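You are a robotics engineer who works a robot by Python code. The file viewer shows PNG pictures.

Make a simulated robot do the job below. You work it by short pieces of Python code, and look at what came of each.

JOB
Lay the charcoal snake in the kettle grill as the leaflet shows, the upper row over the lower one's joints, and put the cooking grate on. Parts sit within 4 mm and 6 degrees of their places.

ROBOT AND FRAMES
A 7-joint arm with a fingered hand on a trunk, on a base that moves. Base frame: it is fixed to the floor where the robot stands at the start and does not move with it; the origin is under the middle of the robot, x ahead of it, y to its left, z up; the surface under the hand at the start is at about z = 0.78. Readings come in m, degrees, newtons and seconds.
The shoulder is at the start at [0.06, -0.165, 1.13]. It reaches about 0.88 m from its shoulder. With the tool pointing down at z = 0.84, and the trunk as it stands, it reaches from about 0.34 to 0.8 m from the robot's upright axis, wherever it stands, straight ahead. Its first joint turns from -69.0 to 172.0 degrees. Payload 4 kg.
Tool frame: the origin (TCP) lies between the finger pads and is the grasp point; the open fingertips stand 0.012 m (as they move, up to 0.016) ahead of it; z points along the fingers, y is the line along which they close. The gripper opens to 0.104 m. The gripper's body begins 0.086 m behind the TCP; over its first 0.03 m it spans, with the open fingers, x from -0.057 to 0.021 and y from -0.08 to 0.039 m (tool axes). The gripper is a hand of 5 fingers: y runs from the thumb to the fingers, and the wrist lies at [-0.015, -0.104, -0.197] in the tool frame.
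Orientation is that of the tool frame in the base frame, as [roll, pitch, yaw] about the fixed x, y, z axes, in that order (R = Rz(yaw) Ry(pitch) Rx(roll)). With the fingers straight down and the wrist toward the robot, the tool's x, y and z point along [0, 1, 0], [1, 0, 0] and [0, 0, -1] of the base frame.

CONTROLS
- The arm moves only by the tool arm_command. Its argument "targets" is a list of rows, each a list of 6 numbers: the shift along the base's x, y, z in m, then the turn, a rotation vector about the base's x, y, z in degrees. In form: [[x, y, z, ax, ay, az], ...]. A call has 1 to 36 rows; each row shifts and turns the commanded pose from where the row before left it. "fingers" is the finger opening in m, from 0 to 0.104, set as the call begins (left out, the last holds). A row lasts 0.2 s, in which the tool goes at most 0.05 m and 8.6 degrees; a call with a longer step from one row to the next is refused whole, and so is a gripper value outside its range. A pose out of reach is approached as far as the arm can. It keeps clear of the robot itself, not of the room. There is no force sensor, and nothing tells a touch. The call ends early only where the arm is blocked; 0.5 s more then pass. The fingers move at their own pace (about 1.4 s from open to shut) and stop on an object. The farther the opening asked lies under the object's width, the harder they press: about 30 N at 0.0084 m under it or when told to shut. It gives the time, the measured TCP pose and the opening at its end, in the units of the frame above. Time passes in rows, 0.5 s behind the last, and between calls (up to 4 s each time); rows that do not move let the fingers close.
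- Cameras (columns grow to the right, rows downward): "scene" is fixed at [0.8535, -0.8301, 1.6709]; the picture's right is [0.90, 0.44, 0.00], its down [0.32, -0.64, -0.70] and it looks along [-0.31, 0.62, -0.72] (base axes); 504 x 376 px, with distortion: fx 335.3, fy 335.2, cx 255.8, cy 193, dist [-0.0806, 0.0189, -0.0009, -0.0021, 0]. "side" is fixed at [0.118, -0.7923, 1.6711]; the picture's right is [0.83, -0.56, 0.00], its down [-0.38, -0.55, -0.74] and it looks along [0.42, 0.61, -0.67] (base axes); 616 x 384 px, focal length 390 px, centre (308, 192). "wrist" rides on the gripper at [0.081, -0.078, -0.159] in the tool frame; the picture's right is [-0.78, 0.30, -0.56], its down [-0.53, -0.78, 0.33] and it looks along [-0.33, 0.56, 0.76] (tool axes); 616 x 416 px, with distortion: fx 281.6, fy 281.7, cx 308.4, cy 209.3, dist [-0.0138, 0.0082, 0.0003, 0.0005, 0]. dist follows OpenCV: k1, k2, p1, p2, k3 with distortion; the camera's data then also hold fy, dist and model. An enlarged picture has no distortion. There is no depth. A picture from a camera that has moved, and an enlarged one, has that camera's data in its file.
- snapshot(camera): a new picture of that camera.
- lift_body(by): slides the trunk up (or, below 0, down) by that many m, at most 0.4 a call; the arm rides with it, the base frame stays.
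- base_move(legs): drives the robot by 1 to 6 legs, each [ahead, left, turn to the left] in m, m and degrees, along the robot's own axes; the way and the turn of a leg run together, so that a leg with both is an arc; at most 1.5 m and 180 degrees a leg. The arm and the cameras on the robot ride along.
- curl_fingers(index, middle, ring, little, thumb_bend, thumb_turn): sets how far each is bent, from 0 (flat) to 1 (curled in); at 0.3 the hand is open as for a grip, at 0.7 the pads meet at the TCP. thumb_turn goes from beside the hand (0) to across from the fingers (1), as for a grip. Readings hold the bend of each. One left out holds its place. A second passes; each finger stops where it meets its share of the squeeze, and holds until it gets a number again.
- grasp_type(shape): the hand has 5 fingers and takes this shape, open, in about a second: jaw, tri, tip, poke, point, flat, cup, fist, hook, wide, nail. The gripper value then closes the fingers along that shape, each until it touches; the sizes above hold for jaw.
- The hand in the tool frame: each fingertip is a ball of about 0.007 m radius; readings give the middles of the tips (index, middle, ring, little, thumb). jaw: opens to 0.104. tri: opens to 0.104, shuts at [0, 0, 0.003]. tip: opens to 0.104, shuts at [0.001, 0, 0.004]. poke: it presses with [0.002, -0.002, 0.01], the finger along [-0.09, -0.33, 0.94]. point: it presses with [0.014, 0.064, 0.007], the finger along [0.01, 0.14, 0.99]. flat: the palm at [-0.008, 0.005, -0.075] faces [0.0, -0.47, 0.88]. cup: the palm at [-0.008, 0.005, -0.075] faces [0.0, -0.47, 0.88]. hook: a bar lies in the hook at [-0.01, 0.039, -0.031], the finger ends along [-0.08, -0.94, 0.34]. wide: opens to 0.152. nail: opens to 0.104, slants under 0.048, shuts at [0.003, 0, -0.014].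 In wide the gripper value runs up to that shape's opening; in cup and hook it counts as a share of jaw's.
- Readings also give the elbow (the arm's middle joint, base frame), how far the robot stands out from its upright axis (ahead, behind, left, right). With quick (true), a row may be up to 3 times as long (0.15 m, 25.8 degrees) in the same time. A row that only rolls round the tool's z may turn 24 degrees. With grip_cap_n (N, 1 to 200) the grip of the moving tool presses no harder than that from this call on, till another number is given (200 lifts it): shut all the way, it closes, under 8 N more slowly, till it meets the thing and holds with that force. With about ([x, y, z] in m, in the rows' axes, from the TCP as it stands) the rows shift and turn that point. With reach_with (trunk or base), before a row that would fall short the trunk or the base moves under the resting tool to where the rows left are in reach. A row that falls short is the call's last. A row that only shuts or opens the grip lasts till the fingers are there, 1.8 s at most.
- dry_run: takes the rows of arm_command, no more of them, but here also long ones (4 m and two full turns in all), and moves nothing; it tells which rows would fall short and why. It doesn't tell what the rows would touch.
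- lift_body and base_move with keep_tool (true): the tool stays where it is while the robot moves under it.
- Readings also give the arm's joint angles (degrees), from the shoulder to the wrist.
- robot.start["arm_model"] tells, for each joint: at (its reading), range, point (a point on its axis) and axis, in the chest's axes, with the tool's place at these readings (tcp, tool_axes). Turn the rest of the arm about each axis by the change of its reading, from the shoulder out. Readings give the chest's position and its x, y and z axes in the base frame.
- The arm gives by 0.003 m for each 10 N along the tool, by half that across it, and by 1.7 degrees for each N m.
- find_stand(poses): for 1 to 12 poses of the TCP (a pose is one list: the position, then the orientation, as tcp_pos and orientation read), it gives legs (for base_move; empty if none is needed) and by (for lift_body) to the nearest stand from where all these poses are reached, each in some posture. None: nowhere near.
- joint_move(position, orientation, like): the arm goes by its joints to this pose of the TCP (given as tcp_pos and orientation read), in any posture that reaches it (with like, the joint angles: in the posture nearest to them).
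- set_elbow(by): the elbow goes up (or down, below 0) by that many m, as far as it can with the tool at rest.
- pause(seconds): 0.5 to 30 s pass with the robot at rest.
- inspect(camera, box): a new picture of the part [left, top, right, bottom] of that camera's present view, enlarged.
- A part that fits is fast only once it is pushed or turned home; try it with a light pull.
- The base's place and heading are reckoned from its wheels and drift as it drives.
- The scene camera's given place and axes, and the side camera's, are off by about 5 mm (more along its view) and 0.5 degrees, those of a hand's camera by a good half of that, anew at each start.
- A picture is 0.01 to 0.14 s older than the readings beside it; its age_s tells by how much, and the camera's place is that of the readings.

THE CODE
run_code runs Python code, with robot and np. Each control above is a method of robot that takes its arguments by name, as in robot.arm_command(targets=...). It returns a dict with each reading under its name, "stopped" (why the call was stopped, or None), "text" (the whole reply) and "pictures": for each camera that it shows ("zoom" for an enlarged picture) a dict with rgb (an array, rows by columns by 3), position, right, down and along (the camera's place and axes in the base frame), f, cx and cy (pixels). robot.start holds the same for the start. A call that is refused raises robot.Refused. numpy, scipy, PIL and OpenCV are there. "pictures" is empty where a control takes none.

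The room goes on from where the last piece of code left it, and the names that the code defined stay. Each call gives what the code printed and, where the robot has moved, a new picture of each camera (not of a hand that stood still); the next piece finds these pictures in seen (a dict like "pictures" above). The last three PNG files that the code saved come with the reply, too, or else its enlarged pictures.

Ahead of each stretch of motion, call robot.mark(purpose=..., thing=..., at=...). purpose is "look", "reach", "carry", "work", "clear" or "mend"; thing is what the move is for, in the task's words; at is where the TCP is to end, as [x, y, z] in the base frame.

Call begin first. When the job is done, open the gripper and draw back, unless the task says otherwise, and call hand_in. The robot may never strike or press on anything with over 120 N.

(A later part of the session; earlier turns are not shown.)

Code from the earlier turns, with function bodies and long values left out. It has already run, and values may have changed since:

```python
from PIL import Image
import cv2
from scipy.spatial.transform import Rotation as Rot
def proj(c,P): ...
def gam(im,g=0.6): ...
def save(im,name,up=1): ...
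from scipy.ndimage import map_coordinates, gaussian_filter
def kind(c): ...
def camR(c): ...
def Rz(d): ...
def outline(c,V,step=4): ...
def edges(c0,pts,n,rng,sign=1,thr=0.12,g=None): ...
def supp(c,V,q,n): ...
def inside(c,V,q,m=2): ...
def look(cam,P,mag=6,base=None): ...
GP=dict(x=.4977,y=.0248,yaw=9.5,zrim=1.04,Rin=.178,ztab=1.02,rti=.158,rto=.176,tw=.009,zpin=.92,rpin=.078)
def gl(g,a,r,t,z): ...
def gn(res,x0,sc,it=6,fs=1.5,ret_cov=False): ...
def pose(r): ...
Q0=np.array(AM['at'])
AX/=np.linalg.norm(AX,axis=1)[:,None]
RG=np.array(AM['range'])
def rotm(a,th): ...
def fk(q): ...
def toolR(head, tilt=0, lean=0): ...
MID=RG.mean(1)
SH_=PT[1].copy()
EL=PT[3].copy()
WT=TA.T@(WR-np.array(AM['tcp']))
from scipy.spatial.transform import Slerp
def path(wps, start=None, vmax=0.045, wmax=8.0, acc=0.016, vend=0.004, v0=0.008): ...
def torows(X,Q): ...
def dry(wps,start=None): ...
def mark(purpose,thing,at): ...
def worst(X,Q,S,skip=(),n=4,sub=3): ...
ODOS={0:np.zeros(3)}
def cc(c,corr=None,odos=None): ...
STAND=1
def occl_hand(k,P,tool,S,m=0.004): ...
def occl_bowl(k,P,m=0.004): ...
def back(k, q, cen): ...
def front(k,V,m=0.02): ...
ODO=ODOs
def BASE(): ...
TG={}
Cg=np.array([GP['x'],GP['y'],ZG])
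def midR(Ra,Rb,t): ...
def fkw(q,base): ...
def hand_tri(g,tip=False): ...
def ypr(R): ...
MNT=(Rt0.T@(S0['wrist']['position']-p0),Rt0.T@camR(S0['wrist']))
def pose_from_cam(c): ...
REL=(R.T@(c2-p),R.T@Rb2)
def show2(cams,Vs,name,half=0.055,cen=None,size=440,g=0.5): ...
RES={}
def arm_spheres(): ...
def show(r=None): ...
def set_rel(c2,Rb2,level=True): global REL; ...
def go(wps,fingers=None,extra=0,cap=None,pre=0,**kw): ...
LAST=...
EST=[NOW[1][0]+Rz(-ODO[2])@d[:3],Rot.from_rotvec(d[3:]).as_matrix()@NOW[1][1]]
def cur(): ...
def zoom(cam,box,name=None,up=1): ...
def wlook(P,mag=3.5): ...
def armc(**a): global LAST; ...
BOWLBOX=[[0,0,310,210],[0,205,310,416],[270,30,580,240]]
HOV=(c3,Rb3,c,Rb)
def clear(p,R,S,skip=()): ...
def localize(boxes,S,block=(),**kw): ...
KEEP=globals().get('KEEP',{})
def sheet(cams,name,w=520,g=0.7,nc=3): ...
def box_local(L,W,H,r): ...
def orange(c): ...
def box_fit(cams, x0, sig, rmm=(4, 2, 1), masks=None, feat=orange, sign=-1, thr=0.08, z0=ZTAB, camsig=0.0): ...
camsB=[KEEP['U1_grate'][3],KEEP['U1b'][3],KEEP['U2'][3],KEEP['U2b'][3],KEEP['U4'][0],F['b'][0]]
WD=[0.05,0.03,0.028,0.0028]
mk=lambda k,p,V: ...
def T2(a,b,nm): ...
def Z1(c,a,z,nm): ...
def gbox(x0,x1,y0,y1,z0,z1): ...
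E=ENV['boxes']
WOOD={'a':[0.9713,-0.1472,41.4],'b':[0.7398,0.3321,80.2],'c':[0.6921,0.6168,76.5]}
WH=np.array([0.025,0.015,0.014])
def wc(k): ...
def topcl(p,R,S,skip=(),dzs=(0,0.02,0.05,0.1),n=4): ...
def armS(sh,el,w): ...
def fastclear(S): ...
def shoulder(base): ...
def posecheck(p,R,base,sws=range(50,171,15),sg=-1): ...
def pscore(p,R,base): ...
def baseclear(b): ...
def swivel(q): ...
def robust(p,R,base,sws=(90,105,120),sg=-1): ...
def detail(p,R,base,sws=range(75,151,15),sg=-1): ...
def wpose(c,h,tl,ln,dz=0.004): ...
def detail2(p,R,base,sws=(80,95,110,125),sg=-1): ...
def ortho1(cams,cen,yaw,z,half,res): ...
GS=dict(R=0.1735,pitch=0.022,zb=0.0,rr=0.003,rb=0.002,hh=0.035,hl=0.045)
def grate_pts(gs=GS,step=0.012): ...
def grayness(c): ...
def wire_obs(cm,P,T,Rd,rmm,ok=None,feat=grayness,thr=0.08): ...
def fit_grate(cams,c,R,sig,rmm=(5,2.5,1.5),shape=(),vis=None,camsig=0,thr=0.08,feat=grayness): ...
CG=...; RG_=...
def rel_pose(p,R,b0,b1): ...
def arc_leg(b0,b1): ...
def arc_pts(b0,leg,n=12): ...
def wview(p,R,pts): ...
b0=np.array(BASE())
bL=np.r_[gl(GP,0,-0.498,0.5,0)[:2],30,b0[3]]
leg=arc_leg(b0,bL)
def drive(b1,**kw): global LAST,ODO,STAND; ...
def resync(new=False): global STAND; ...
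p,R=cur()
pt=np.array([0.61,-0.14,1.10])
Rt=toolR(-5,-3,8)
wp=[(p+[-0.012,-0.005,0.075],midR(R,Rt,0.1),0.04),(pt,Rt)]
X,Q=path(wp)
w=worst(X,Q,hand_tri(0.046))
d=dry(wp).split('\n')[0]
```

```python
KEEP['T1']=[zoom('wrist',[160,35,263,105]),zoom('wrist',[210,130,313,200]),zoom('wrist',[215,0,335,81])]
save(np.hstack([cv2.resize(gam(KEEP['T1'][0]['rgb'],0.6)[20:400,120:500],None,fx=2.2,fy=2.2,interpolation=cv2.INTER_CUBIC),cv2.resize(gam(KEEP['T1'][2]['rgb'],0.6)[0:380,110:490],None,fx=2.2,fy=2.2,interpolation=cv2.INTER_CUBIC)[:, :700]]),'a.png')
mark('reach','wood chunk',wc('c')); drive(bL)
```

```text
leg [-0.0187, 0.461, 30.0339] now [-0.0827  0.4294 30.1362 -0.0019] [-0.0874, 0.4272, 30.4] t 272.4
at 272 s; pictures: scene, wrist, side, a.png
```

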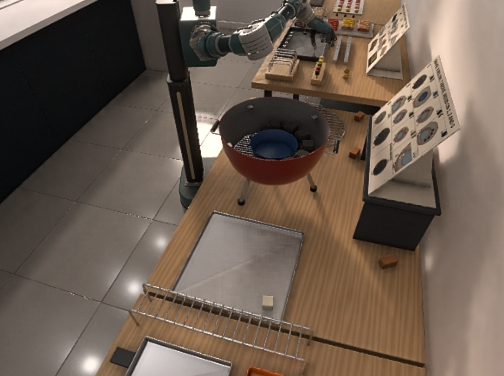

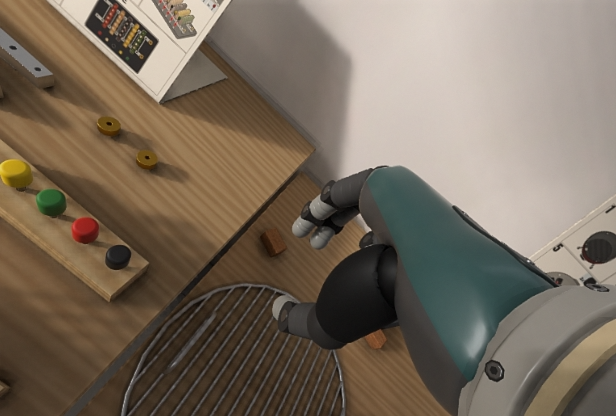

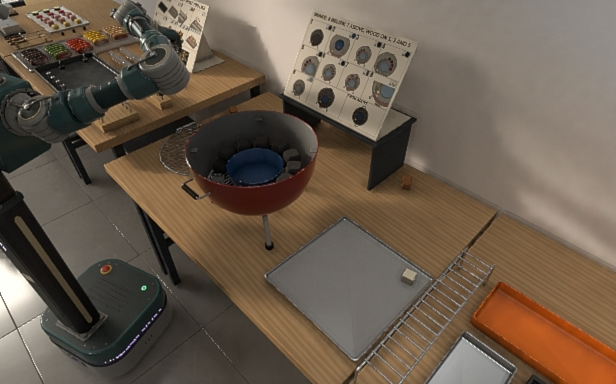

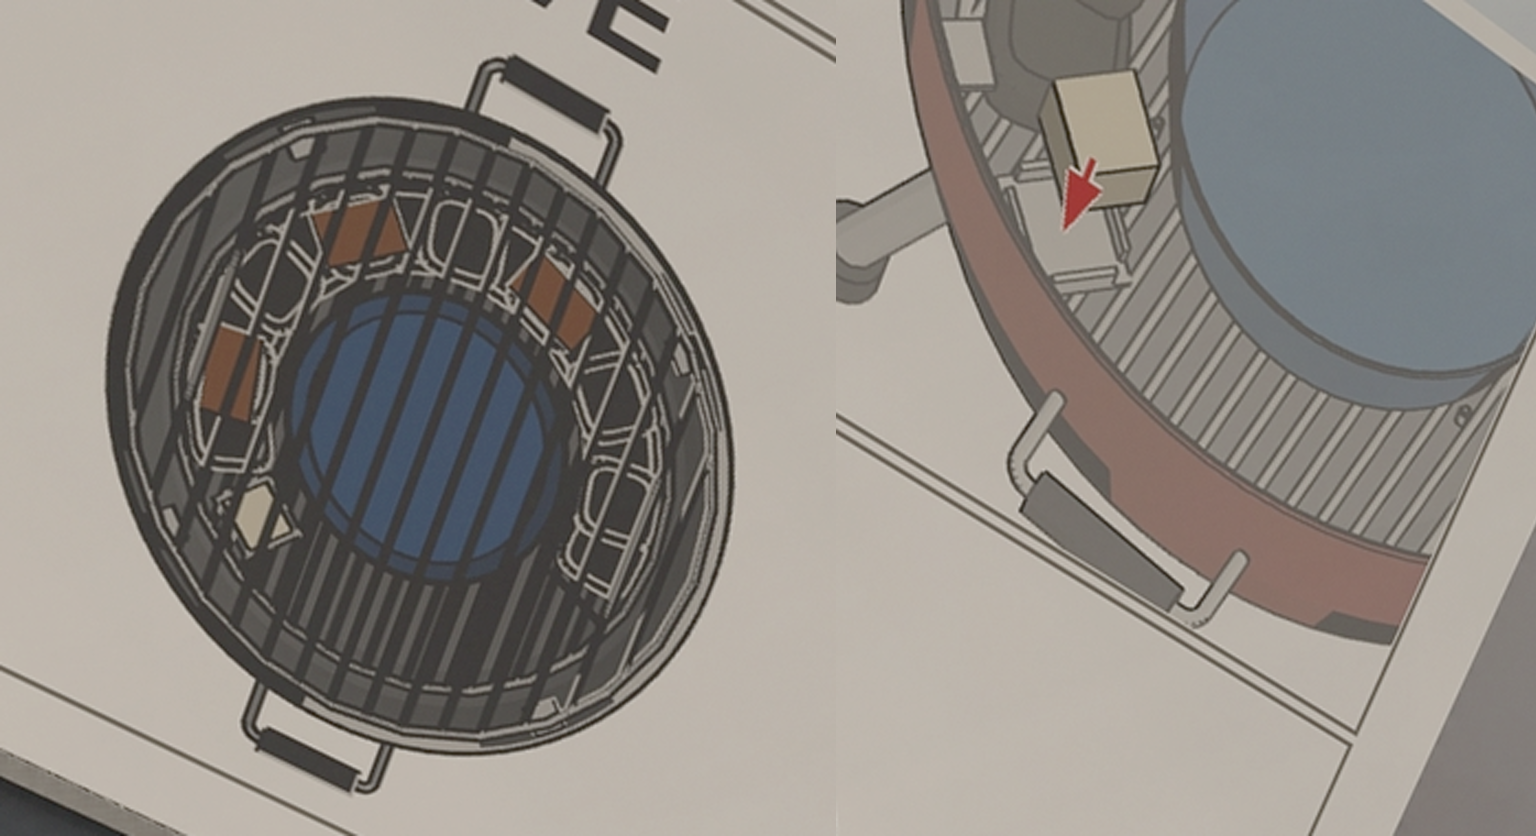

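```python
def set_odo(dth,c_app,c_true):
    global ODO
    Z=Rz(dth); t=np.r_[c_true[:2],0]-Z@np.r_[c_app[:2],0]; o_=Z@[ODO[0],ODO[1],0]+t; ODO=np.array([o_[0],o_[1],ODO[2]+dth]); ODOS[STAND]=ODO.copy(); print('ODO',ODO)
gz=[zoom('wrist',[110,275,318,416]),zoom('wrist',[220,300,392,416])]; cz=zoom('wrist',[222,208,325,278]); bz=zoom('wrist',[325,300,428,370])
Sg=hand_tri(0.043); vis=lambda k,P:~occl_hand(k,P,cur(),Sg,0.004)
ca,Ra,_=fit_grate(gz,CG,RG_,(.02,.02,.0003,.02,.02,3),rmm=(9,5,2.5,1.5),vis=vis); print((ca-CG)*1000,ypr(Ra)-ypr(RG_))
set_odo(ypr(RG_)[0]-ypr(Ra)[0],ca,CG)
xc2,Vc2=box_fit([cz],list(WOOD['c'])+WD,[.01,.01,10,1e-5,1e-5,1e-5,1e-5],rmm=(5,2,1))
Vb0=box_local(*WD)@Rz(WOOD['b'][2]).T+wc('b')
show2([cz],[Vc2],'t1.png',0.05,wc('c'),400,0.6); show2([bz],[Vb0],'t2.png',0.05,wc('b'),400,0.6)
def wires(cm,c,R,g=0.6):
    P,T,Rd,K=grate_pts(GS,0.006); im=gam(cm['rgb'],g).copy(); k=cc(cm); P=P@R.T+c; P=P[((P-k['position'])@camR(k))[:,2]>0.03]
    for u,v in proj(k,P): 
        if 0<u<im.shape[1] and 0<v<im.shape[0]: cv2.circle(im,(int(u),int(v)),1,(0,255,0),-1)
    return im
save(np.hstack([np.array(Image.open('t1.png')),np.array(Image.open('t2.png')),wires(gz[0],CG,RG_)[:400]]),'a.png'); print(BASE(),cur()[0])
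```

```text
grate [0.4896 0.4498 0.7821] [10.1  0.  -0.1] {} n [131, 98] med mm 0.07 
[ 0.2175 -2.6318 -1.1687] [0.5 0.  0. ]
ODO [-0.0038  0.008  -0.511 ]
box [0.69   0.6173] 75.3 [50.  30.  28.   2.8] n [116] med 0.46 shifts 
(np.float64(-0.08312121382905624), np.float64(0.437011789739968), np.float64(29.63616386426362), -0.0018999999999997907) [0.4722 0.5895 1.1002]
at 272 s; pictures: t1.png, t2.png, a.png
```

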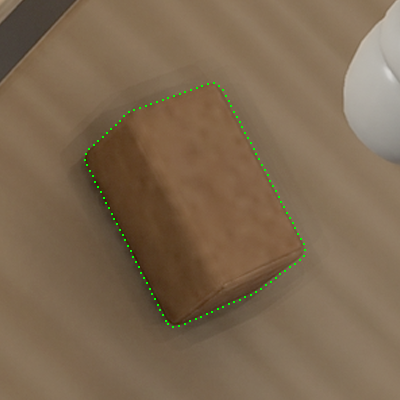

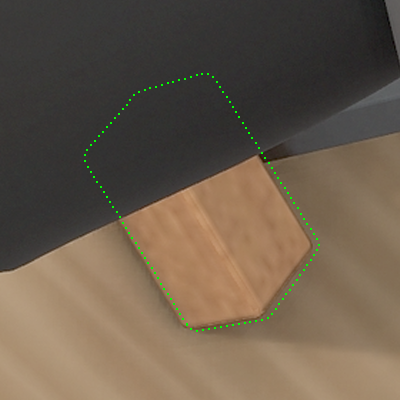

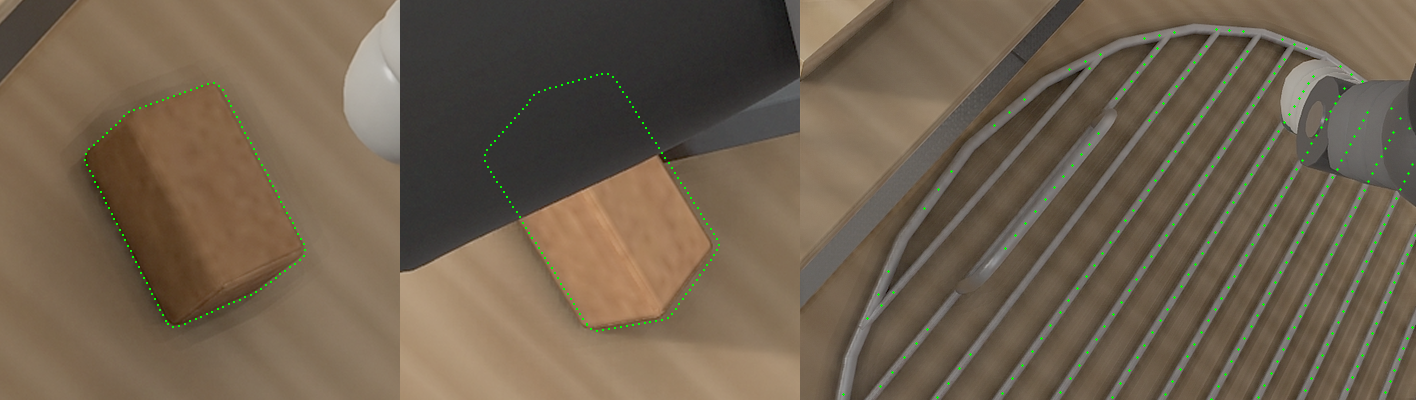

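```python
WOOD['c']=[0.6905,0.6172,75.5]; E['Wc']=(wc('c'),WOOD['c'][2],WH)
def hmask(S,extra=None):
    tool=cur()
    def m(k,p,V):
        c=V.mean(0); ok=~occl_hand(k,back(k,p,c+0.012*(c-k['position'])/np.linalg.norm(c-k['position'])),tool,S,0.002)&~occl_bowl(k,back(k,p,c),0.003)
        for V2 in (extra or []):
            if front(k,V2): ok&=~inside(k,V2,p,4)
        return ok
    return m
def wood_fit(cams,c,yaw,S,dims=WD,rmm=(3,1.5,1),zfree=0,sig=0.003,feat=orange,sign=-1,thr=0.08,name=None,extra=None,tilt=0,R0=None):
    L=box_local(*dims); c0=np.array(c); R0=Rz(yaw) if R0 is None else R0; x=np.zeros(6); sg=np.array([sig,sig,max(zfree,1e-6),np.radians(max(tilt,1e-4)),np.radians(max(tilt,1e-4)),np.radians(8)]); m=hmask(S,extra)
    Vf=lambda x:L@(Rot.from_rotvec(x[3:]).as_matrix()@R0).T+c0+x[:3]
    for r_ in rmm:
        ob=[]; V=Vf(x)
        for cm in cams:
            k=cc(cm)
            if not front(k,V): continue
            ppm=k['f']/((V.mean(0)-k['position'])@camR(k)[:,2]); p,nn=outline(k,V,max(3,ppm*0.001)); ok=m(k,p,V)
            if ok.sum()<4: continue
            q,nn=edges(cm,p[ok],nn[ok],max(2.5,r_*ppm/1000),sign,thr*min(1,2500/ppm),feat(cm))
            if len(q)>3: ob.append((k,q,nn,ppm,1.0 if kind(cm)=='wrist' else 0.6))
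        if not ob: print('no edges'); return c0,R0,None
        s=gn(lambda y:np.concatenate([w*supp(k,Vf(y),q,nn)/ppm/0.0006 for k,q,nn,ppm,w in ob]+[y/sg]),x,[1e-3]*3+[0.02]*3,5,0.5); x=s.x
    V=Vf(x)
    if name: show2(cams,[V],name,0.045,V.mean(0),380,0.55)
    return c0+x[:3],Rot.from_rotvec(x[3:]).as_matrix()@R0,([len(o_[1]) for o_ in ob],round(float(0.6*np.median(np.abs(s.fun[:-6]))),2))
def armcheck(X,Q,sws=(85,100,112)):
    b=BASE(); out=[]
    for sw in sws:
        v=[]
        for p,R in zip(X[::2].tolist()+[X[-1]],list(Q.as_matrix()[::2])+[Q.as_matrix()[-1]]):
            o_=posecheck(np.array(p),R,b,[sw]); v.append(max([(m,c) for s,m,c,q in o_],default=(-1,999)))
        v=np.array(v); out.append((sw,round(v[:,0].min()),round(v[:,1].min())))
    return out
GW=(-5,10); h=WOOD['c'][2]-90; pg,Rg=wpose(wc('c'),h,*GW,dz=0.004); p,R=cur()
wp=[(pg+[-0.03,-0.012,0.11],midR(R,Rg,0.95),0.06),(pg+[0,0,0.045],Rg,0.02),(pg+[0,0,0.018],Rg,0.003,0.022),(pg+[0,0,0.002],Rg,0,0.011)]
X,Q=path(wp); w=worst(X,Q,hand_tri(0.043),(),6,2); d=dry(wp).split('\n')[0]; print(len(X),w,d,armcheck(X,Q))
if d.startswith('every') and min(x[1] for x in w if x[0]!='floor')>4:
    mark('reach','wood chunk',pg); go(wp)
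    cw=wlook(wc('c'),4); c,Rb,info=wood_fit([cw],wc('c'),WOOD['c'][2],hand_tri(0.043),rmm=(4,2,1),name='a.png'); print(((c-wc('c'))*1000).round(1),ypr(Rb),info,(cur()[0]-pg)*1000,LAST['fingertips'])
```

```text
14 [('floor', 3.7, np.float64(13.0)), ('Wc', 5.3, np.float64(12.0)), ('grate', 23.8, np.float64(13.0)), ('nbtable', 29.7, np.float64(11.5)), ('pegs', 36.1, np.float64(13.0)), ('gh1', 101.5, np.float64(13.0))] every row is in reach [(85, 30, 33), (100, 31, 46), (112, 25, 46)]
t 275.4 q [84.4, 24.7, -109.8, 56.5, 46.4, -61.0, 99.9] elb [0.3827, 0.3641, 1.0914]
[-0.1 -0.2 -0. ] [75.1 -0.  -0. ] ([106], 0.07) [-0.1446  0.8048  1.7317] [[0.0074, 0.0289, 0.0053], [-0.0085, 0.0275, 0.0039], [-0.0243, -0.0081, -0.0557], [-0.036, -0.0087, -0.0615], [0.0, -0.0293, 0.003]]
at 275 s; pictures: scene, wrist, side, a.png
```

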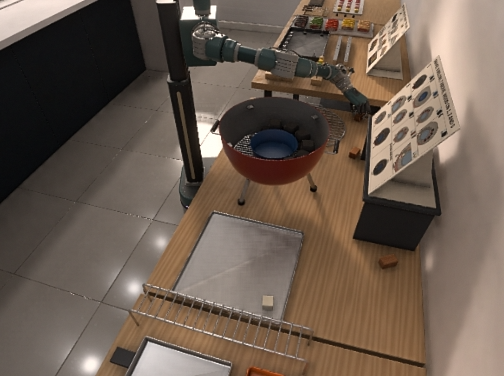

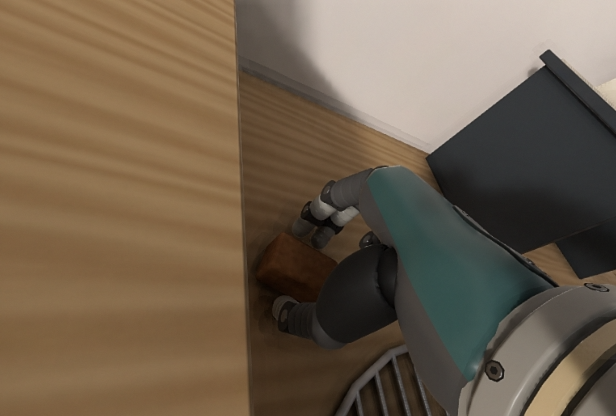

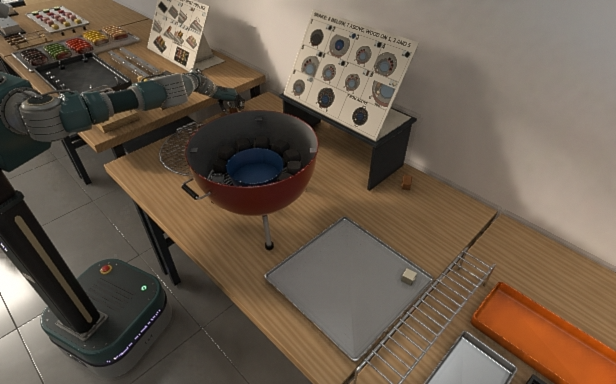

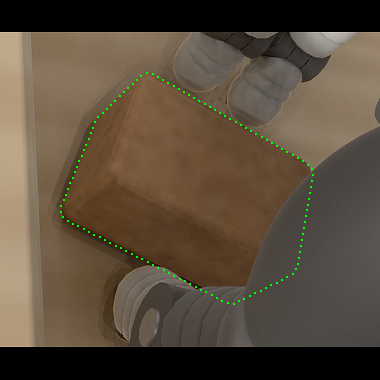

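```python
def box_close(c,yaw,pg,Rg,gapw,dims=WD,cap=10,shape=hand_tri,nrows=4,**kw):
    global REL
    p,R=cur(); tgt=pg+Rg@[0,0.0005,0]; rows=torows(np.array([p,tgt]),Rot.from_matrix([R,Rg]))
    if np.linalg.norm(tgt-p)<0.001: rows=[[0]*6]
    armc(targets=rows+[[0]*6]*nrows,fingers=0.0,grip_cap_n=cap); p,R=cur(); ft=np.array(LAST['fingertips'])
    c2,Rb2,info=wood_fit([wlook(c,4)],c,yaw,shape(gapw),dims,rmm=(3,1.5,1),name='a.png',**kw)
    print('gap',LAST['finger_gap'],'moved',((c2-c)*1000).round(1),'dyaw',round(ypr(Rb2)[0]-yaw,1),info,'tips',[(Rb2.T@(p+R@ft[j]-c2)*1000).round(0).tolist() for j in (4,0,1)])
    REL=(R.T@(c2-p),R.T@Rb2)
def box_place_pose(c,yaw,head,rel=None,sym=180):
    rel=rel or REL; best=None
    for k in range(int(360/sym)):
        R=Rz(yaw+sym*k)@rel[1].T; hd=np.degrees(np.arctan2(R[1,1],R[0,1])); e=abs((hd-head+180)%360-180)
        if best is None or e<best[0]: best=(e,np.array(c)-R@rel[0],R)
    return best[1:]
def held_box(dims=WD):
    h=np.array(dims[:3])/2; L=np.array([(a,b,c) for a in (-1,-.5,0,.5,1) for b in (-1,0,1) for c in (-1,1)])*h; return np.c_[L@REL[1].T+REL[0],np.zeros(len(L))]
pg,Rg=wpose(c,ypr(Rb)[0]-90,*GW,dz=0.004); box_close(c,ypr(Rb)[0],pg,Rg,0.03); E.pop('Wc')
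print({n:RES[n] for n in ('U1','U3','U5')})
tg=TG['W5']; pp,Rp=box_place_pose(tg['c']+Rz(tg['az'])@[0,-0.0005,0],tg['az']+90,-9.6); p,R=cur()
wp=[(p+[0,-0.004,0.05],R,0.025,0.025),(np.array([0.63,0.47,1.04]),midR(R,Rp,0.3),0.10),(np.array([0.595,0.16,1.13]),midR(R,Rp,0.8),0.10),(pp+[-0.004,0.003,0.075],Rp,0.03),(pp+[0,0,0.028],Rp,0.003,0.02),(pp+[0,0,0.014],Rp,0,0.009)]
X,Q=path(wp); print(len(X),worst(X,Q,hand_tri(0.03),('floor',),5,2),worst(X,Q,held_box(),('floor',),4,2),dry(wp+[(pp,Rp)]).split('\n')[0],armcheck(X,Q),topcl(pp,Rp,hand_tri(0.038)))
```

```text
gap 0.0274 moved [-1.1  1.2 -0. ] dyaw -0.4 ([80], 0.1) tips [[-1.0, 19.0, 0.0], [7.0, -21.0, 7.0], [-9.0, -22.0, 7.0]]
{'U1': (array([-1. ,  1.4, -0.1]), np.float64(-0.1)), 'U3': (array([ 0.8,  1.9, -0.2]), np.float64(0.7)), 'U5': (array([ 0.3, -1.5, -0.6]), np.float64(-1.3))}
25 [('bowl', 9.5, np.float64(24.0)), ('U5', 20.7, np.float64(24.0)), ('grate', 24.2, np.float64(0.0)), ('tab', 27.8, np.float64(24.0)), ('nbtable', 30.0, np.float64(0.0))] [('U5', 14.2, np.float64(24.0)), ('U6', 18.8, np.float64(24.0)), ('U4', 19.0, np.float64(24.0)), ('pan', 29.5, np.float64(24.0))] every row is in reach [(85, 28, 17), (100, -1, 45), (112, -1, 45)] [('bowl', 5), ('U5', 7), ('pan', 17), ('tab', 20)]
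at 277 s; pictures: scene, wrist, side, a.png
```

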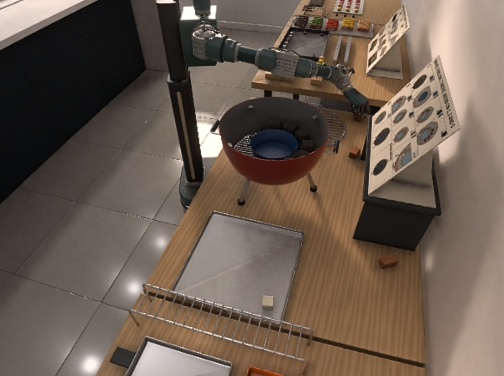

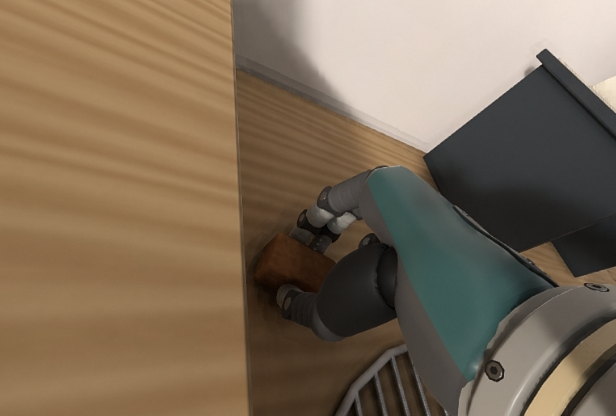

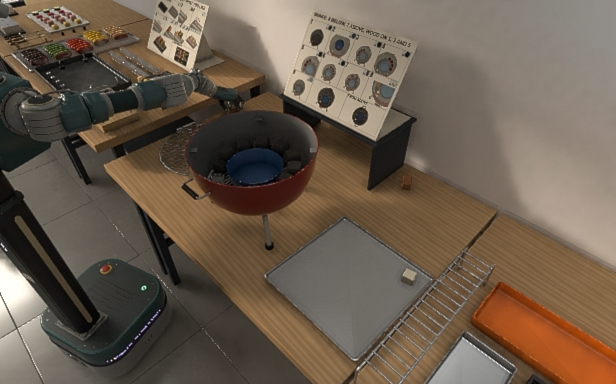

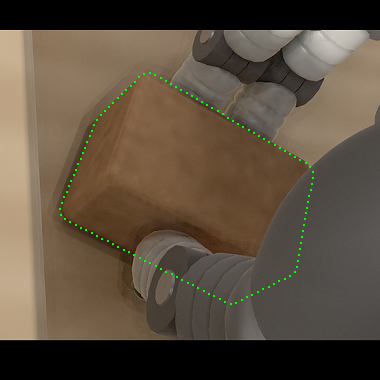

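```python
def simq(q,X,Q,base,W=np.ones(7),sub=3,k0=0.0,qref=None):
    q=np.array(q,float); Rb=Rz(base[2]); out=[q.copy()]; t_=np.linspace(0,len(X)-1,(len(X)-1)*sub+1); Xs=np.stack([np.interp(t_,np.arange(len(X)),X[:,k]) for k in range(3)],1); Rs=Slerp(np.arange(len(X)),Q)(t_).as_matrix()
    p0,R0_,_=fkw(q,base); off=X[0]-p0
    for j in range(1,len(Xs)):
        for it in range(2):
            t,R,ps,ax=fk(q); pw,Rw,_=fkw(q,base); e=np.r_[Rb.T@(Xs[j]-off-pw),Rb.T@Rot.from_matrix(Rs[j]@Rw.T).as_rotvec()]
            J=np.r_[np.cross(ax,t-ps).T,ax.T]*W; Jp=J.T@np.linalg.inv(J@J.T+1e-6*np.eye(6)); dq=W*(Jp@e)
            if k0 and it==0: dq=dq+W*((np.eye(7)-Jp@J)@(k0*np.radians((MID if qref is None else qref)-q)))
            q=q+np.degrees(dq)
        if j%sub==0: out.append(q.copy())
    return np.array(out)
def elbow_of(q,base):
    R3=np.eye(3)
    for i in range(3): R3=R3@rotm(AX[i],np.radians(q[i]-Q0[i]))
    return Rz(base[2])@(SH_+R3@(EL-SH_))+[base[0],base[1],1.13+base[3]]
def armsim(X,Q,q=None,base=None,**kw):
    base=BASE() if base is None else base; qs=simq(LAST['joint angles'] if q is None else q,X,Q,base,**kw); Rm=Q.as_matrix()
    cl=[fastclear(armS(shoulder(base),elbow_of(q_,base),X[j]+Rm[j]@WT)) for j,q_ in enumerate(qs)]; m=np.minimum(qs-RG[:,0],RG[:,1]-qs)
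    return 'arm clear %d at %d, margin %d (j%d), sw %d..%d end %d, q %s'%(min(cl)*1000,np.argmin(cl),m.min(),1+m.min(0).argmin(),min(map(swivel,qs)),max(map(swivel,qs)),swivel(qs[-1]),qs[-1].round().tolist())
q0=[119.3,52.2,-98.2,113.0,72.3,-76.0,69.3]; pT,RT,_=fkw(np.array(q0),BASE())
X0,Q0_=path([(pg+[-0.03,-0.012,0.11],midR(RT,Rg,0.95),0.06),(pg+[0,0,0.045],Rg,0.02),(pg,Rg)],start=(pT,RT)); print(armsim(X0,Q0_,q0)); print('real',LAST['joint angles'],swivel(LAST['joint angles']))
print(armsim(X,Q))
```

```text
arm clear 44 at 12, margin 31 (j4), sw 95..108 end 108, q [85.0, 25.0, -111.0, 57.0, 47.0, -61.0, 101.0]
real [84.3, 24.4, -109.9, 56.0, 46.4, -61.4, 99.9] 107.8386772477444
arm clear 43 at 24, margin 32 (j6), sw 59..107 end 66, q [127.0, 105.0, -104.0, 80.0, 71.0, -63.0, 14.0]
at 277 s; pictures: none, as the robot has not moved
```

```python
mark('carry','wood chunk',pp); go(wp); print('gap',LAST['finger_gap'])
def heldV(dims=WD): p,R=cur(); return box_local(*dims)@(R@REL[1]).T+p+R@REL[0]
def box_hover(S,dims=WD,loc=True,use=('wrist','scene','side'),**kw):
    global HOV
    if loc: localize(BOWLBOX,S,[heldV(dims)],tray=False,rmm=(4,2,1,0.8))
    p,R=cur(); c=p+R@REL[0]; Rb=R@REL[1]; cams=[wlook(c,4) if u=='wrist' else look(u,c,8) for u in use]
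    c2,Rb2,info=wood_fit(cams,c,0,np.vstack([S,arm_spheres()]),dims,R0=Rb,zfree=0.001,tilt=3,name='a.png',**kw)
    print('held: shift',((c2-c)*1000).round(1),'dypr',(ypr(Rb2)-ypr(Rb)).round(1),info,'gap',LAST['finger_gap']); HOV=(c2,Rb2,c,Rb)
if LAST['finger_gap']>0.02: box_hover(hand_tri(0.028))
```

```text
t 282.0 q [124.8, 105.3, -102.0, 81.2, 70.3, -62.7, 15.1] elb [0.1644, 0.001, 1.0808]
gap 0.026
loc [ 1.1 -0.8 -0.2] [ 0.   -0.02  0.01] sd [0.2 0.3 0.3] {'pan': (60, 0.57), 'rim': (44, 0.11)}
held: shift [ 0.6 -0.8 -1. ] dypr [ 2.5 -0.3  0.4] ([80, 43, 63], 0.08) gap 0.026
at 282 s; pictures: scene, wrist, side, a.png
```

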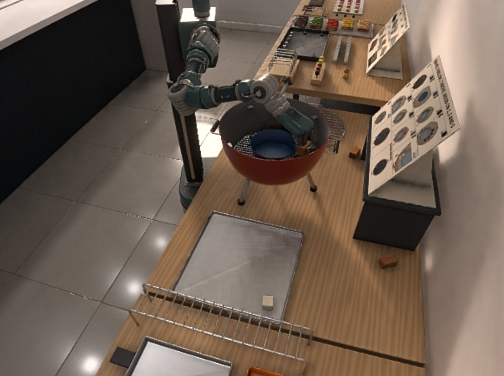

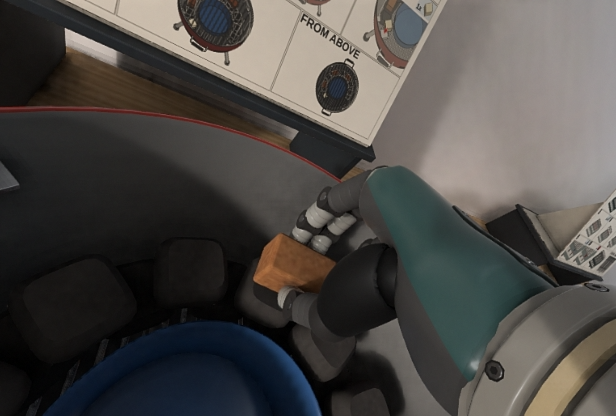

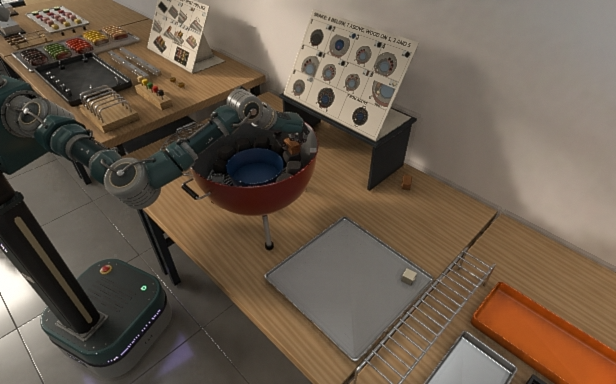

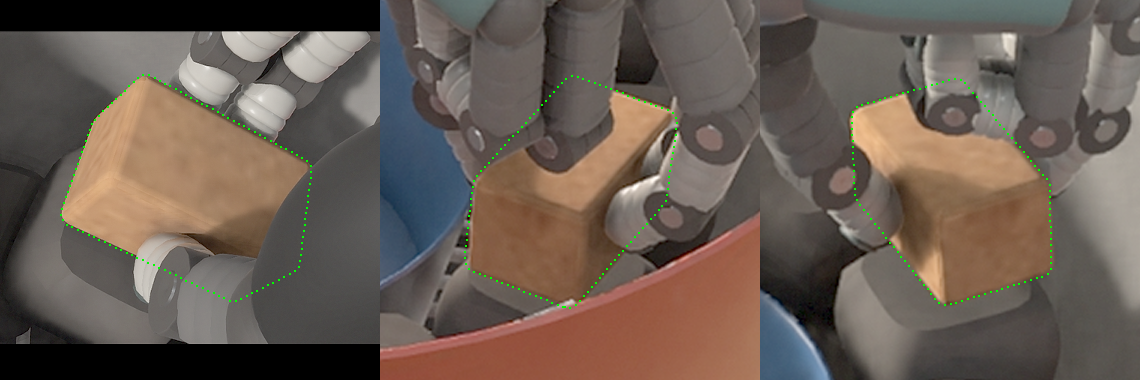

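```python
PLW={}
def box_check(n,S,dims=WD,name='a.png',use=('wrist','scene','side'),**kw):
    c,y=PLW[n]; t=TG[n]; c=np.r_[c[:2],t['c'][2]]; cams=[wlook(c,4) if u=='wrist' else look(u,c,8) for u in use]
    c2,Rb2,info=wood_fit(cams,c,y,np.vstack([S,arm_spheres()]),dims,zfree=0.0007,tilt=1.0,name=name,**kw); e=Rz(t['az']).T@(c2-t['c'])*1000; dy=(ypr(Rb2)[0]-t['az']+45)%90-45
    print('RESULT',n,'radial %.1f tangential %.1f z %.1f yaw %.1f'%(*e,dy),'tilt',ypr(Rb2)[1:].round(1),info); PLW[n]=(c2,ypr(Rb2)[0]); RES[n]=(e.round(1),round(dy,1)); E[n]=(c2,ypr(Rb2)[0],np.array(dims[:3])/2)
def box_place(n,head,gapw,opening,off=(0,0,0),dims=WD,lift=0.045,shape=hand_tri,thing='wood chunk',gy=0.7):
    c2,Rb2,c,Rb=HOV; set_rel(c2,Rz(ypr(Rb)[0]+gy*((ypr(Rb2)[0]-ypr(Rb)[0]+180)%360-180))); t=TG[n]; ct=t['c']+Rz(t['az'])@np.array(off)
    pp,Rp=box_place_pose(ct,t['az']+90,head); cl=topcl(pp,Rp,shape(opening)); print('final',cl)
    if cl[0][1]<2: print('TIGHT, NOT MOVED'); return
    go([(pp,Rp,0,0.008)],vend=0.002); box_hover(shape(gapw),dims); cm=HOV[0]; e=cm-ct; print('down: off',(e*1000).round(1)); p,R=cur()
    if 0.0018<np.linalg.norm(e[:2])<0.004: go([(p-0.8*e*[1,1,0],R)]); cm=cm-0.8*e*[1,1,0]; print('nudged')
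    p,R=cur(); inw=(Cg-cm)*[1,1,0]; inw/=np.linalg.norm(inw); up=p+[0,0,lift]+0.002*inw
    mark('clear',thing,up); go([(p+[0,0,0.015],R,0.005,0.01),(up,R)],fingers=opening,pre=2)
    PLW[n]=(cm,ypr(HOV[1])[0]); localize(BOWLBOX,shape(opening),[box_local(*dims)@HOV[1].T+cm],tray=False); box_check(n,shape(opening),dims)
box_place('W5',-9.6,0.028,0.038,off=(0,-0.0006,0))
```

```text
final [('bowl', 6), ('U5', 8), ('pan', 17), ('tab', 21)]
loc [-0.8 -0.4  0.5] [0.02 0.01 0.01] sd [0.2 0.3 0.2] {'pan': (51, 0.54), 'rim': (46, 0.11)}
held: shift [ 0.2 -0.1 -0.3] dypr [ 1.1 -0.3 -0.8] ([81, 17, 65], 0.11) gap 0.0262
down: off [-0.8 -0.5  0.3]
loc [ 0.8 -0.4  1.1] [ 0.03 -0.02  0.01] sd [0.3 0.3 0.3] {'pan': (61, 0.64), 'rim': (49, 0.13)}
RESULT W5 radial -1.1 tangential -1.0 z 0.3 yaw 1.8 tilt [-2.   3.3] ([139, 80, 129], 0.12)
at 285 s; pictures: scene, wrist, side, a.png
```

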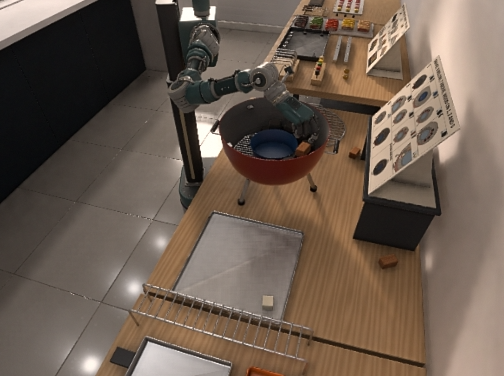

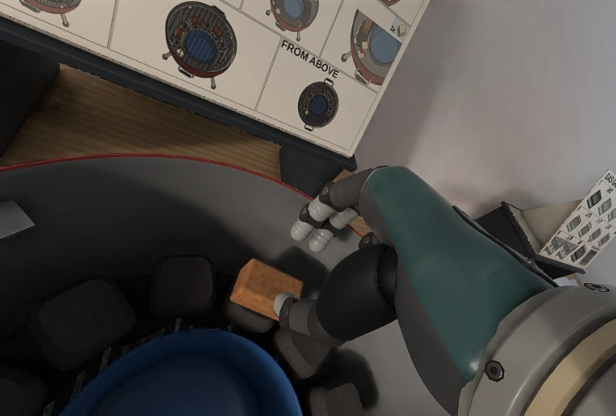

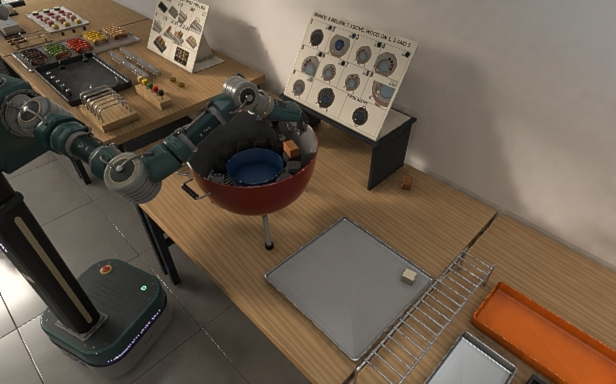

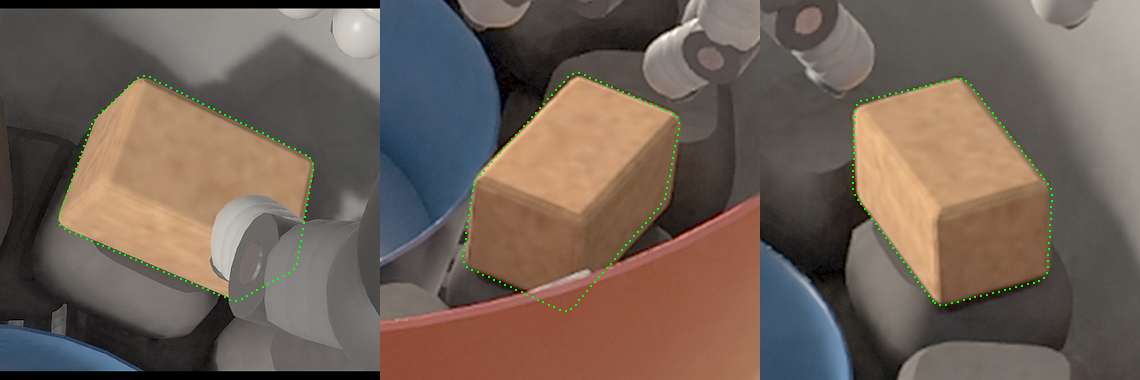

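```python
def lin(c):
    if '_l' not in c: c['_l']=gaussian_filter(c['rgb'][...,0].astype(float),0.8)/40
    return c['_l']
c,y=PLW['W5']; cams=[wlook(c,6),look('scene',c,8),look('side',c,8)]; m=hmask(np.vstack([hand_tri(0.038),arm_spheres()]))
x5,V5=box_fit(cams,[c[0],c[1],y]+WD,[.005,.005,5,.003,.003,.003,.001],rmm=(2,1,0.8),masks=[m]*3,feat=lin,z0=0.9742,camsig=0.0004)
show2(cams,[V5],'a.png',0.04,c,500,0.6)
xb,Vb=box_fit(camsB,list(WOOD['b'])+WD,[.01,.01,10,.005,.005,.005,.001],rmm=(2,1),camsig=0.001,thr=0.15)
```

```text
box [0.6087 0.0141] 81.4 [50.6 30.4 27.9  3.5] n [72, 89, 100] med 0.11 shifts [ 0.4  0.3  0.3 -0.2  0.  -0.1]
box [0.7395 0.3319] 80.6 [50.2 30.5 28.2  3.5] n [120, 62, 131, 88, 4, 64] med 0.29 shifts [-0.2 -0.   0.5  0.3  0.2 -0.1 -0.6  0.3  0.1  0.1  0.6  1.1]
at 285 s; pictures: a.png
```

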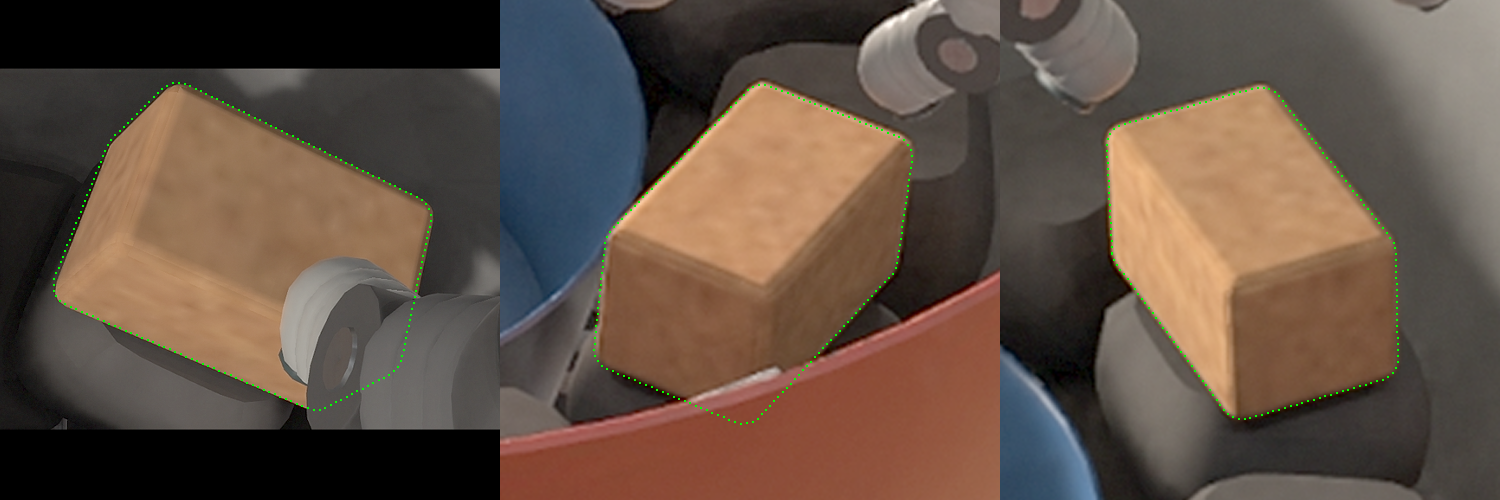

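```python
WD[:]=[0.0503,0.0303,0.028,0.0034]; PLW['W5']=(np.r_[x5[:2],0.9882],x5[2]); E['W5']=(PLW['W5'][0],x5[2],WH)
WOOD['b']=[0.7397,0.3321,80.4]
for tl,ln in ((-22,3),(-18,2),(-25,0),(-22,0)):
    pg,Rg=wpose(wc('b'),WOOD['b'][2]-180,tl,ln,dz=0.004); p,R=cur()
    wp=[(np.array([0.60,0.07,1.105]),midR(R,Rg,0.12),0.06),(np.array([0.645,0.30,1.09]),midR(R,Rg,0.65),0.10),(pg+[-0.035,0.012,0.12],midR(R,Rg,0.99),0.05),(pg+[-0.004,0,0.045],Rg,0.02),(pg+[0,0,0.018],Rg,0.003,0.022),(pg+[0,0,0.002],Rg,0,0.011)]
    X,Q=path(wp); print(tl,ln,len(X),[(a,b) for a,b,_ in worst(X,Q,hand_tri(0.062),(),7,2)],dry(wp).split('\n')[0],armsim(X,Q))
    print('   place',topcl(*wpose(TG['W3']['c'],-39.6,tl,ln),hand_tri(0.058)))
```

```text
-22 3 19 [('Wb', 5.1), ('floor', 6.4), ('bowl', 18.0), ('W5', 30.7), ('wallL', 31.6), ('grate', 32.5), ('stop_top', 41.7)] every row is in reach arm clear 38 at 13, margin 6 (j6), sw 63..102 end 102, q [78.0, 28.0, -99.0, 25.0, 55.0, -86.0, 140.0]
   place [('U2', 10), ('U4', 10), ('U3', 15), ('W5', 27)]
-18 2 19 [('Wb', 5.1), ('floor', 7.2), ('bowl', 18.0), ('W5', 30.7), ('wallL', 31.5), ('stop_top', 35.2), ('grate', 35.4)] every row is in reach arm clear 44 at 12, margin 5 (j6), sw 63..101 end 101, q [78.0, 23.0, -98.0, 12.0, 58.0, -84.0, 131.0]
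   place [('U4', 10), ('U2', 10), ('U3', 15), ('W5', 29)]
-25 0 19 [('floor', 5.0), ('Wb', 5.2), ('bowl', 18.0), ('grate', 28.6), ('W5', 30.7), ('wallL', 31.8), ('hndl', 42.2)] every row is in reach arm clear 29 at 14, margin 8 (j6), sw 62..102 end 102, q [79.0, 34.0, -100.0, 36.0, 55.0, -86.0, 147.0]
   place [('U4', 8), ('U2', 11), ('U3', 16), ('W5', 24)]
-22 0 19 [('Wb', 5.2), ('floor', 5.5), ('bowl', 18.0), ('W5', 30.7), ('grate', 31.3), ('wallL', 31.7), ('stop_top', 42.2)] every row is in reach arm clear 34 at 13, margin 7 (j6), sw 63..101 end 101, q [79.0, 31.0, -99.0, 30.0, 57.0, -86.0, 142.0]
   place [('U4', 8), ('U2', 11), ('U3', 16), ('W5', 25)]
at 285 s; pictures: scene, wrist, side
```

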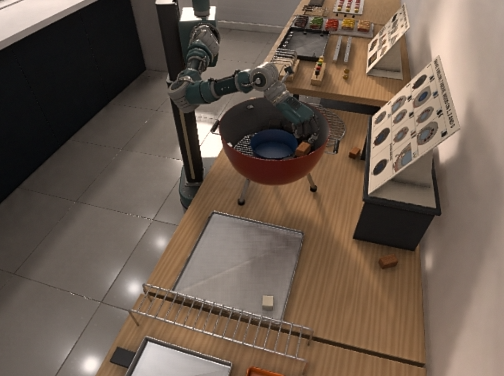

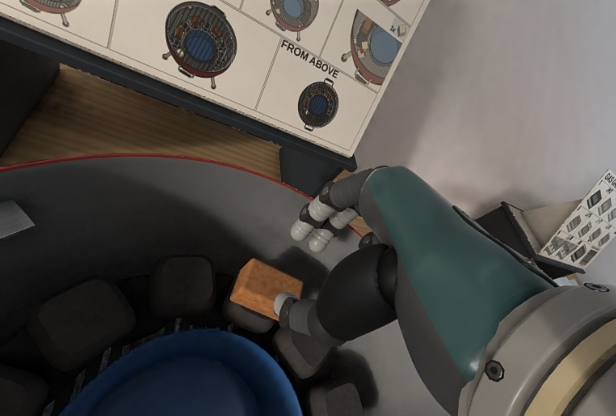

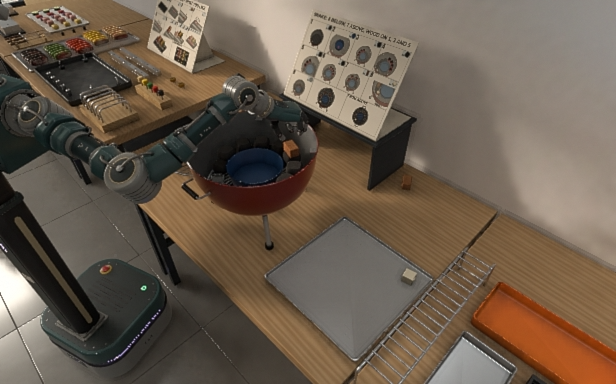

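```python
GW=(-22,2); pg,Rg=wpose(wc('b'),WOOD['b'][2]-180,*GW,dz=0.004); p,R=cur(); best=None
for w2,f2,w3,f3 in (([0.665,0.28,1.08],0.5,[-0.03,0.01,0.10],0.95),([0.67,0.27,1.08],0.4,[-0.025,0.008,0.10],0.9),([0.66,0.30,1.08],0.45,[-0.025,0.008,0.09],0.92)):
    wp=[(np.array([0.603,0.07,1.10]),midR(R,Rg,0.08),0.06),(np.array(w2),midR(R,Rg,f2),0.10),(pg+w3,midR(R,Rg,f3),0.05),(pg+[-0.003,0,0.042],Rg,0.02),(pg+[0,0,0.018],Rg,0.003,0.022),(pg+[0,0,0.002],Rg,0,0.011)]
    X,Q=path(wp); print(len(X),[(a,b) for a,b,_ in worst(X,Q,hand_tri(0.062),(),7,2)],dry(wp).split('\n')[0],armsim(X,Q))
    if best is None: best=wp
```

```text
19 [('Wb', 5.1), ('floor', 6.8), ('bowl', 18.0), ('W5', 30.7), ('wallL', 31.6), ('grate', 32.1), ('hndl', 42.2)] every row is in reach arm clear 32 at 13, margin 14 (j6), sw 63..102 end 102, q [79.0, 29.0, -100.0, 27.0, 56.0, -86.0, 141.0]
19 [('Wb', 5.1), ('floor', 6.8), ('bowl', 18.0), ('W5', 30.7), ('wallL', 31.6), ('grate', 32.1), ('stop_top', 41.2)] every row is in reach arm clear 30 at 13, margin 17 (j6), sw 63..103 end 103, q [79.0, 29.0, -100.0, 27.0, 56.0, -86.0, 141.0]
19 [('Wb', 5.1), ('floor', 6.8), ('bowl', 18.0), ('W5', 30.7), ('wallL', 31.6), ('grate', 32.1), ('hndl', 42.2)] every row is in reach arm clear 29 at 13, margin 15 (j6), sw 63..102 end 102, q [79.0, 29.0, -100.0, 27.0, 56.0, -86.0, 141.0]
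at 285 s; pictures: scene, wrist, side
```

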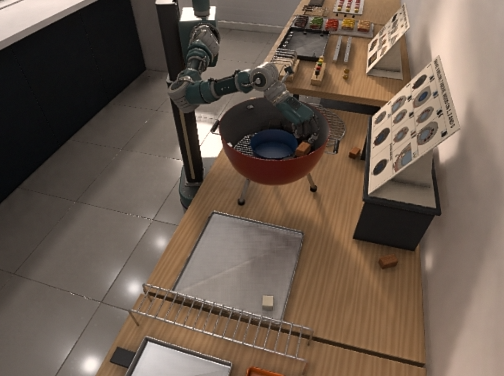

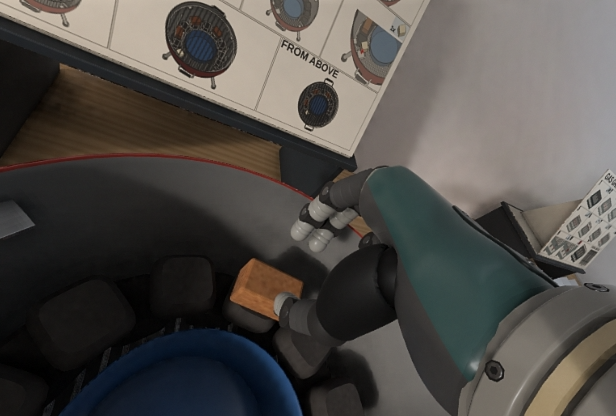

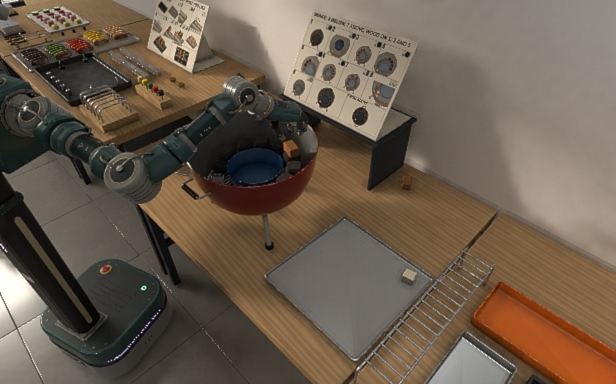

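```python
mark('reach','wood chunk',pg); go(best,fingers=0.062)
cw=wlook(wc('b'),4); c,Rb,info=wood_fit([cw],wc('b'),WOOD['b'][2],hand_tri(0.062),rmm=(4,2,1),name='a.png'); print(((c-wc('b'))*1000).round(1),ypr(Rb),info,(cur()[0]-pg)*1000,LAST['fingertips'])
```

```text
t 289.9 q [78.8, 29.7, -101.4, 27.3, 57.2, -85.3, 141.8] elb [0.3833, 0.3342, 1.0641]
[ 0.7 -0.  -0. ] [79.5 -0.  -0. ] ([134], 0.25) [-0.1663  0.6654  1.8295] [[0.009, 0.0377, 0.0041], [-0.0089, 0.0368, 0.0042], [-0.0251, -0.008, -0.0564], [-0.036, -0.009, -0.0624], [0.0005, -0.0387, 0.0036]]
at 290 s; pictures: scene, wrist, side, a.png
```

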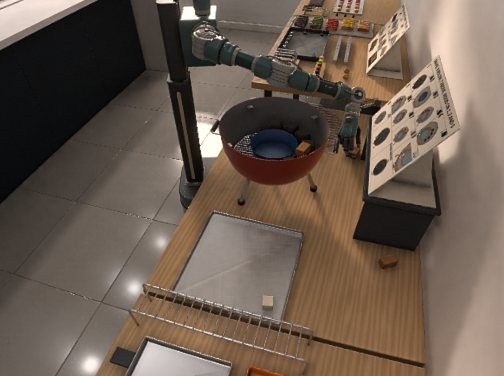

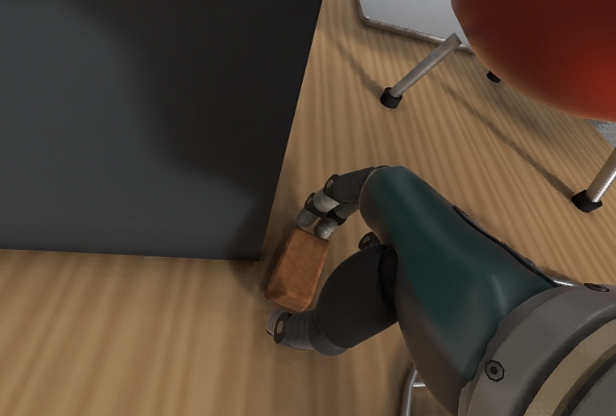

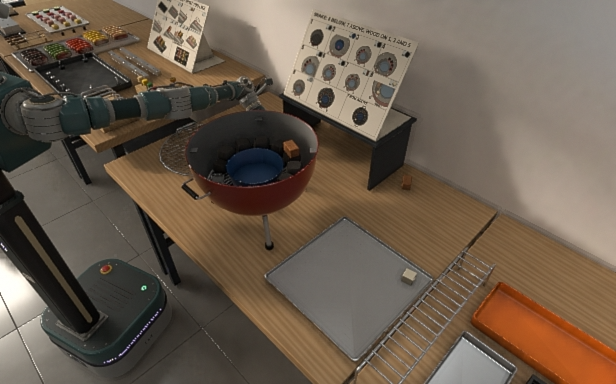

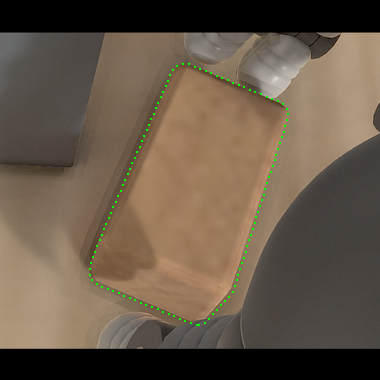

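```python
pg,Rg=wpose(c,80.0-180,*GW,dz=0.004); box_close(c,ypr(Rb)[0],pg,Rg,0.05); E.pop('Wb')
tg=TG['W3']; pp,Rp=box_place_pose(tg['c']+Rz(tg['az'])@[0.0002,0.0007,0],tg['az']+90,-39.6); p,R=cur()
wp=[(p+[-0.002,0,0.04],R,0.02,0.025),(p+[-0.03,0.01,0.11],midR(R,Rp,0.05),0.05),(np.array([0.665,0.285,1.085]),midR(R,Rp,0.6),0.08),(pp+[0.005,0.008,0.10],midR(R,Rp,0.97),0.04),(pp+[0,0,0.03],Rp,0.003,0.022),(pp+[0,0,0.014],Rp,0,0.009)]
X,Q=path(wp); w=worst(X,Q,hand_tri(0.05),('floor',),5,2); w2=worst(X,Q,held_box(),('floor',),4,2); d=dry(wp+[(pp,Rp)]).split('\n')[0]; s_=armsim(X,Q); print(len(X),[(a,b) for a,b,_ in w],[(a,b) for a,b,_ in w2],d,s_)
if 0.044<LAST['finger_gap']<0.053 and d.startswith('every') and min(x[1] for x in w+w2)>10 and int(s_.split()[2])>20:
    mark('carry','wood chunk',pp); go(wp)
    if LAST['finger_gap']>0.04: box_hover(hand_tri(0.048),feat=lin)
```

```text
gap 0.044 moved [ 1.1  0.9 -0. ] dyaw -1.0 ([114], 0.31) tips [[29.0, 2.0, 2.0], [-32.0, -8.0, 7.0], [-31.0, 7.0, 1.0]]
19 [('U4', 23.3), ('U2', 24.4), ('U3', 24.6), ('wallL', 27.5), ('grate', 30.4)] [('wallL', 13.2), ('U3', 13.8), ('U2', 17.6), ('U4', 20.0)] every row is in reach arm clear 38 at 4, margin 14 (j6), sw 66..104 end 72, q [118.0, 108.0, -100.0, 106.0, 59.0, -74.0, 72.0]
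at 291 s; pictures: scene, wrist, side, a.png
```

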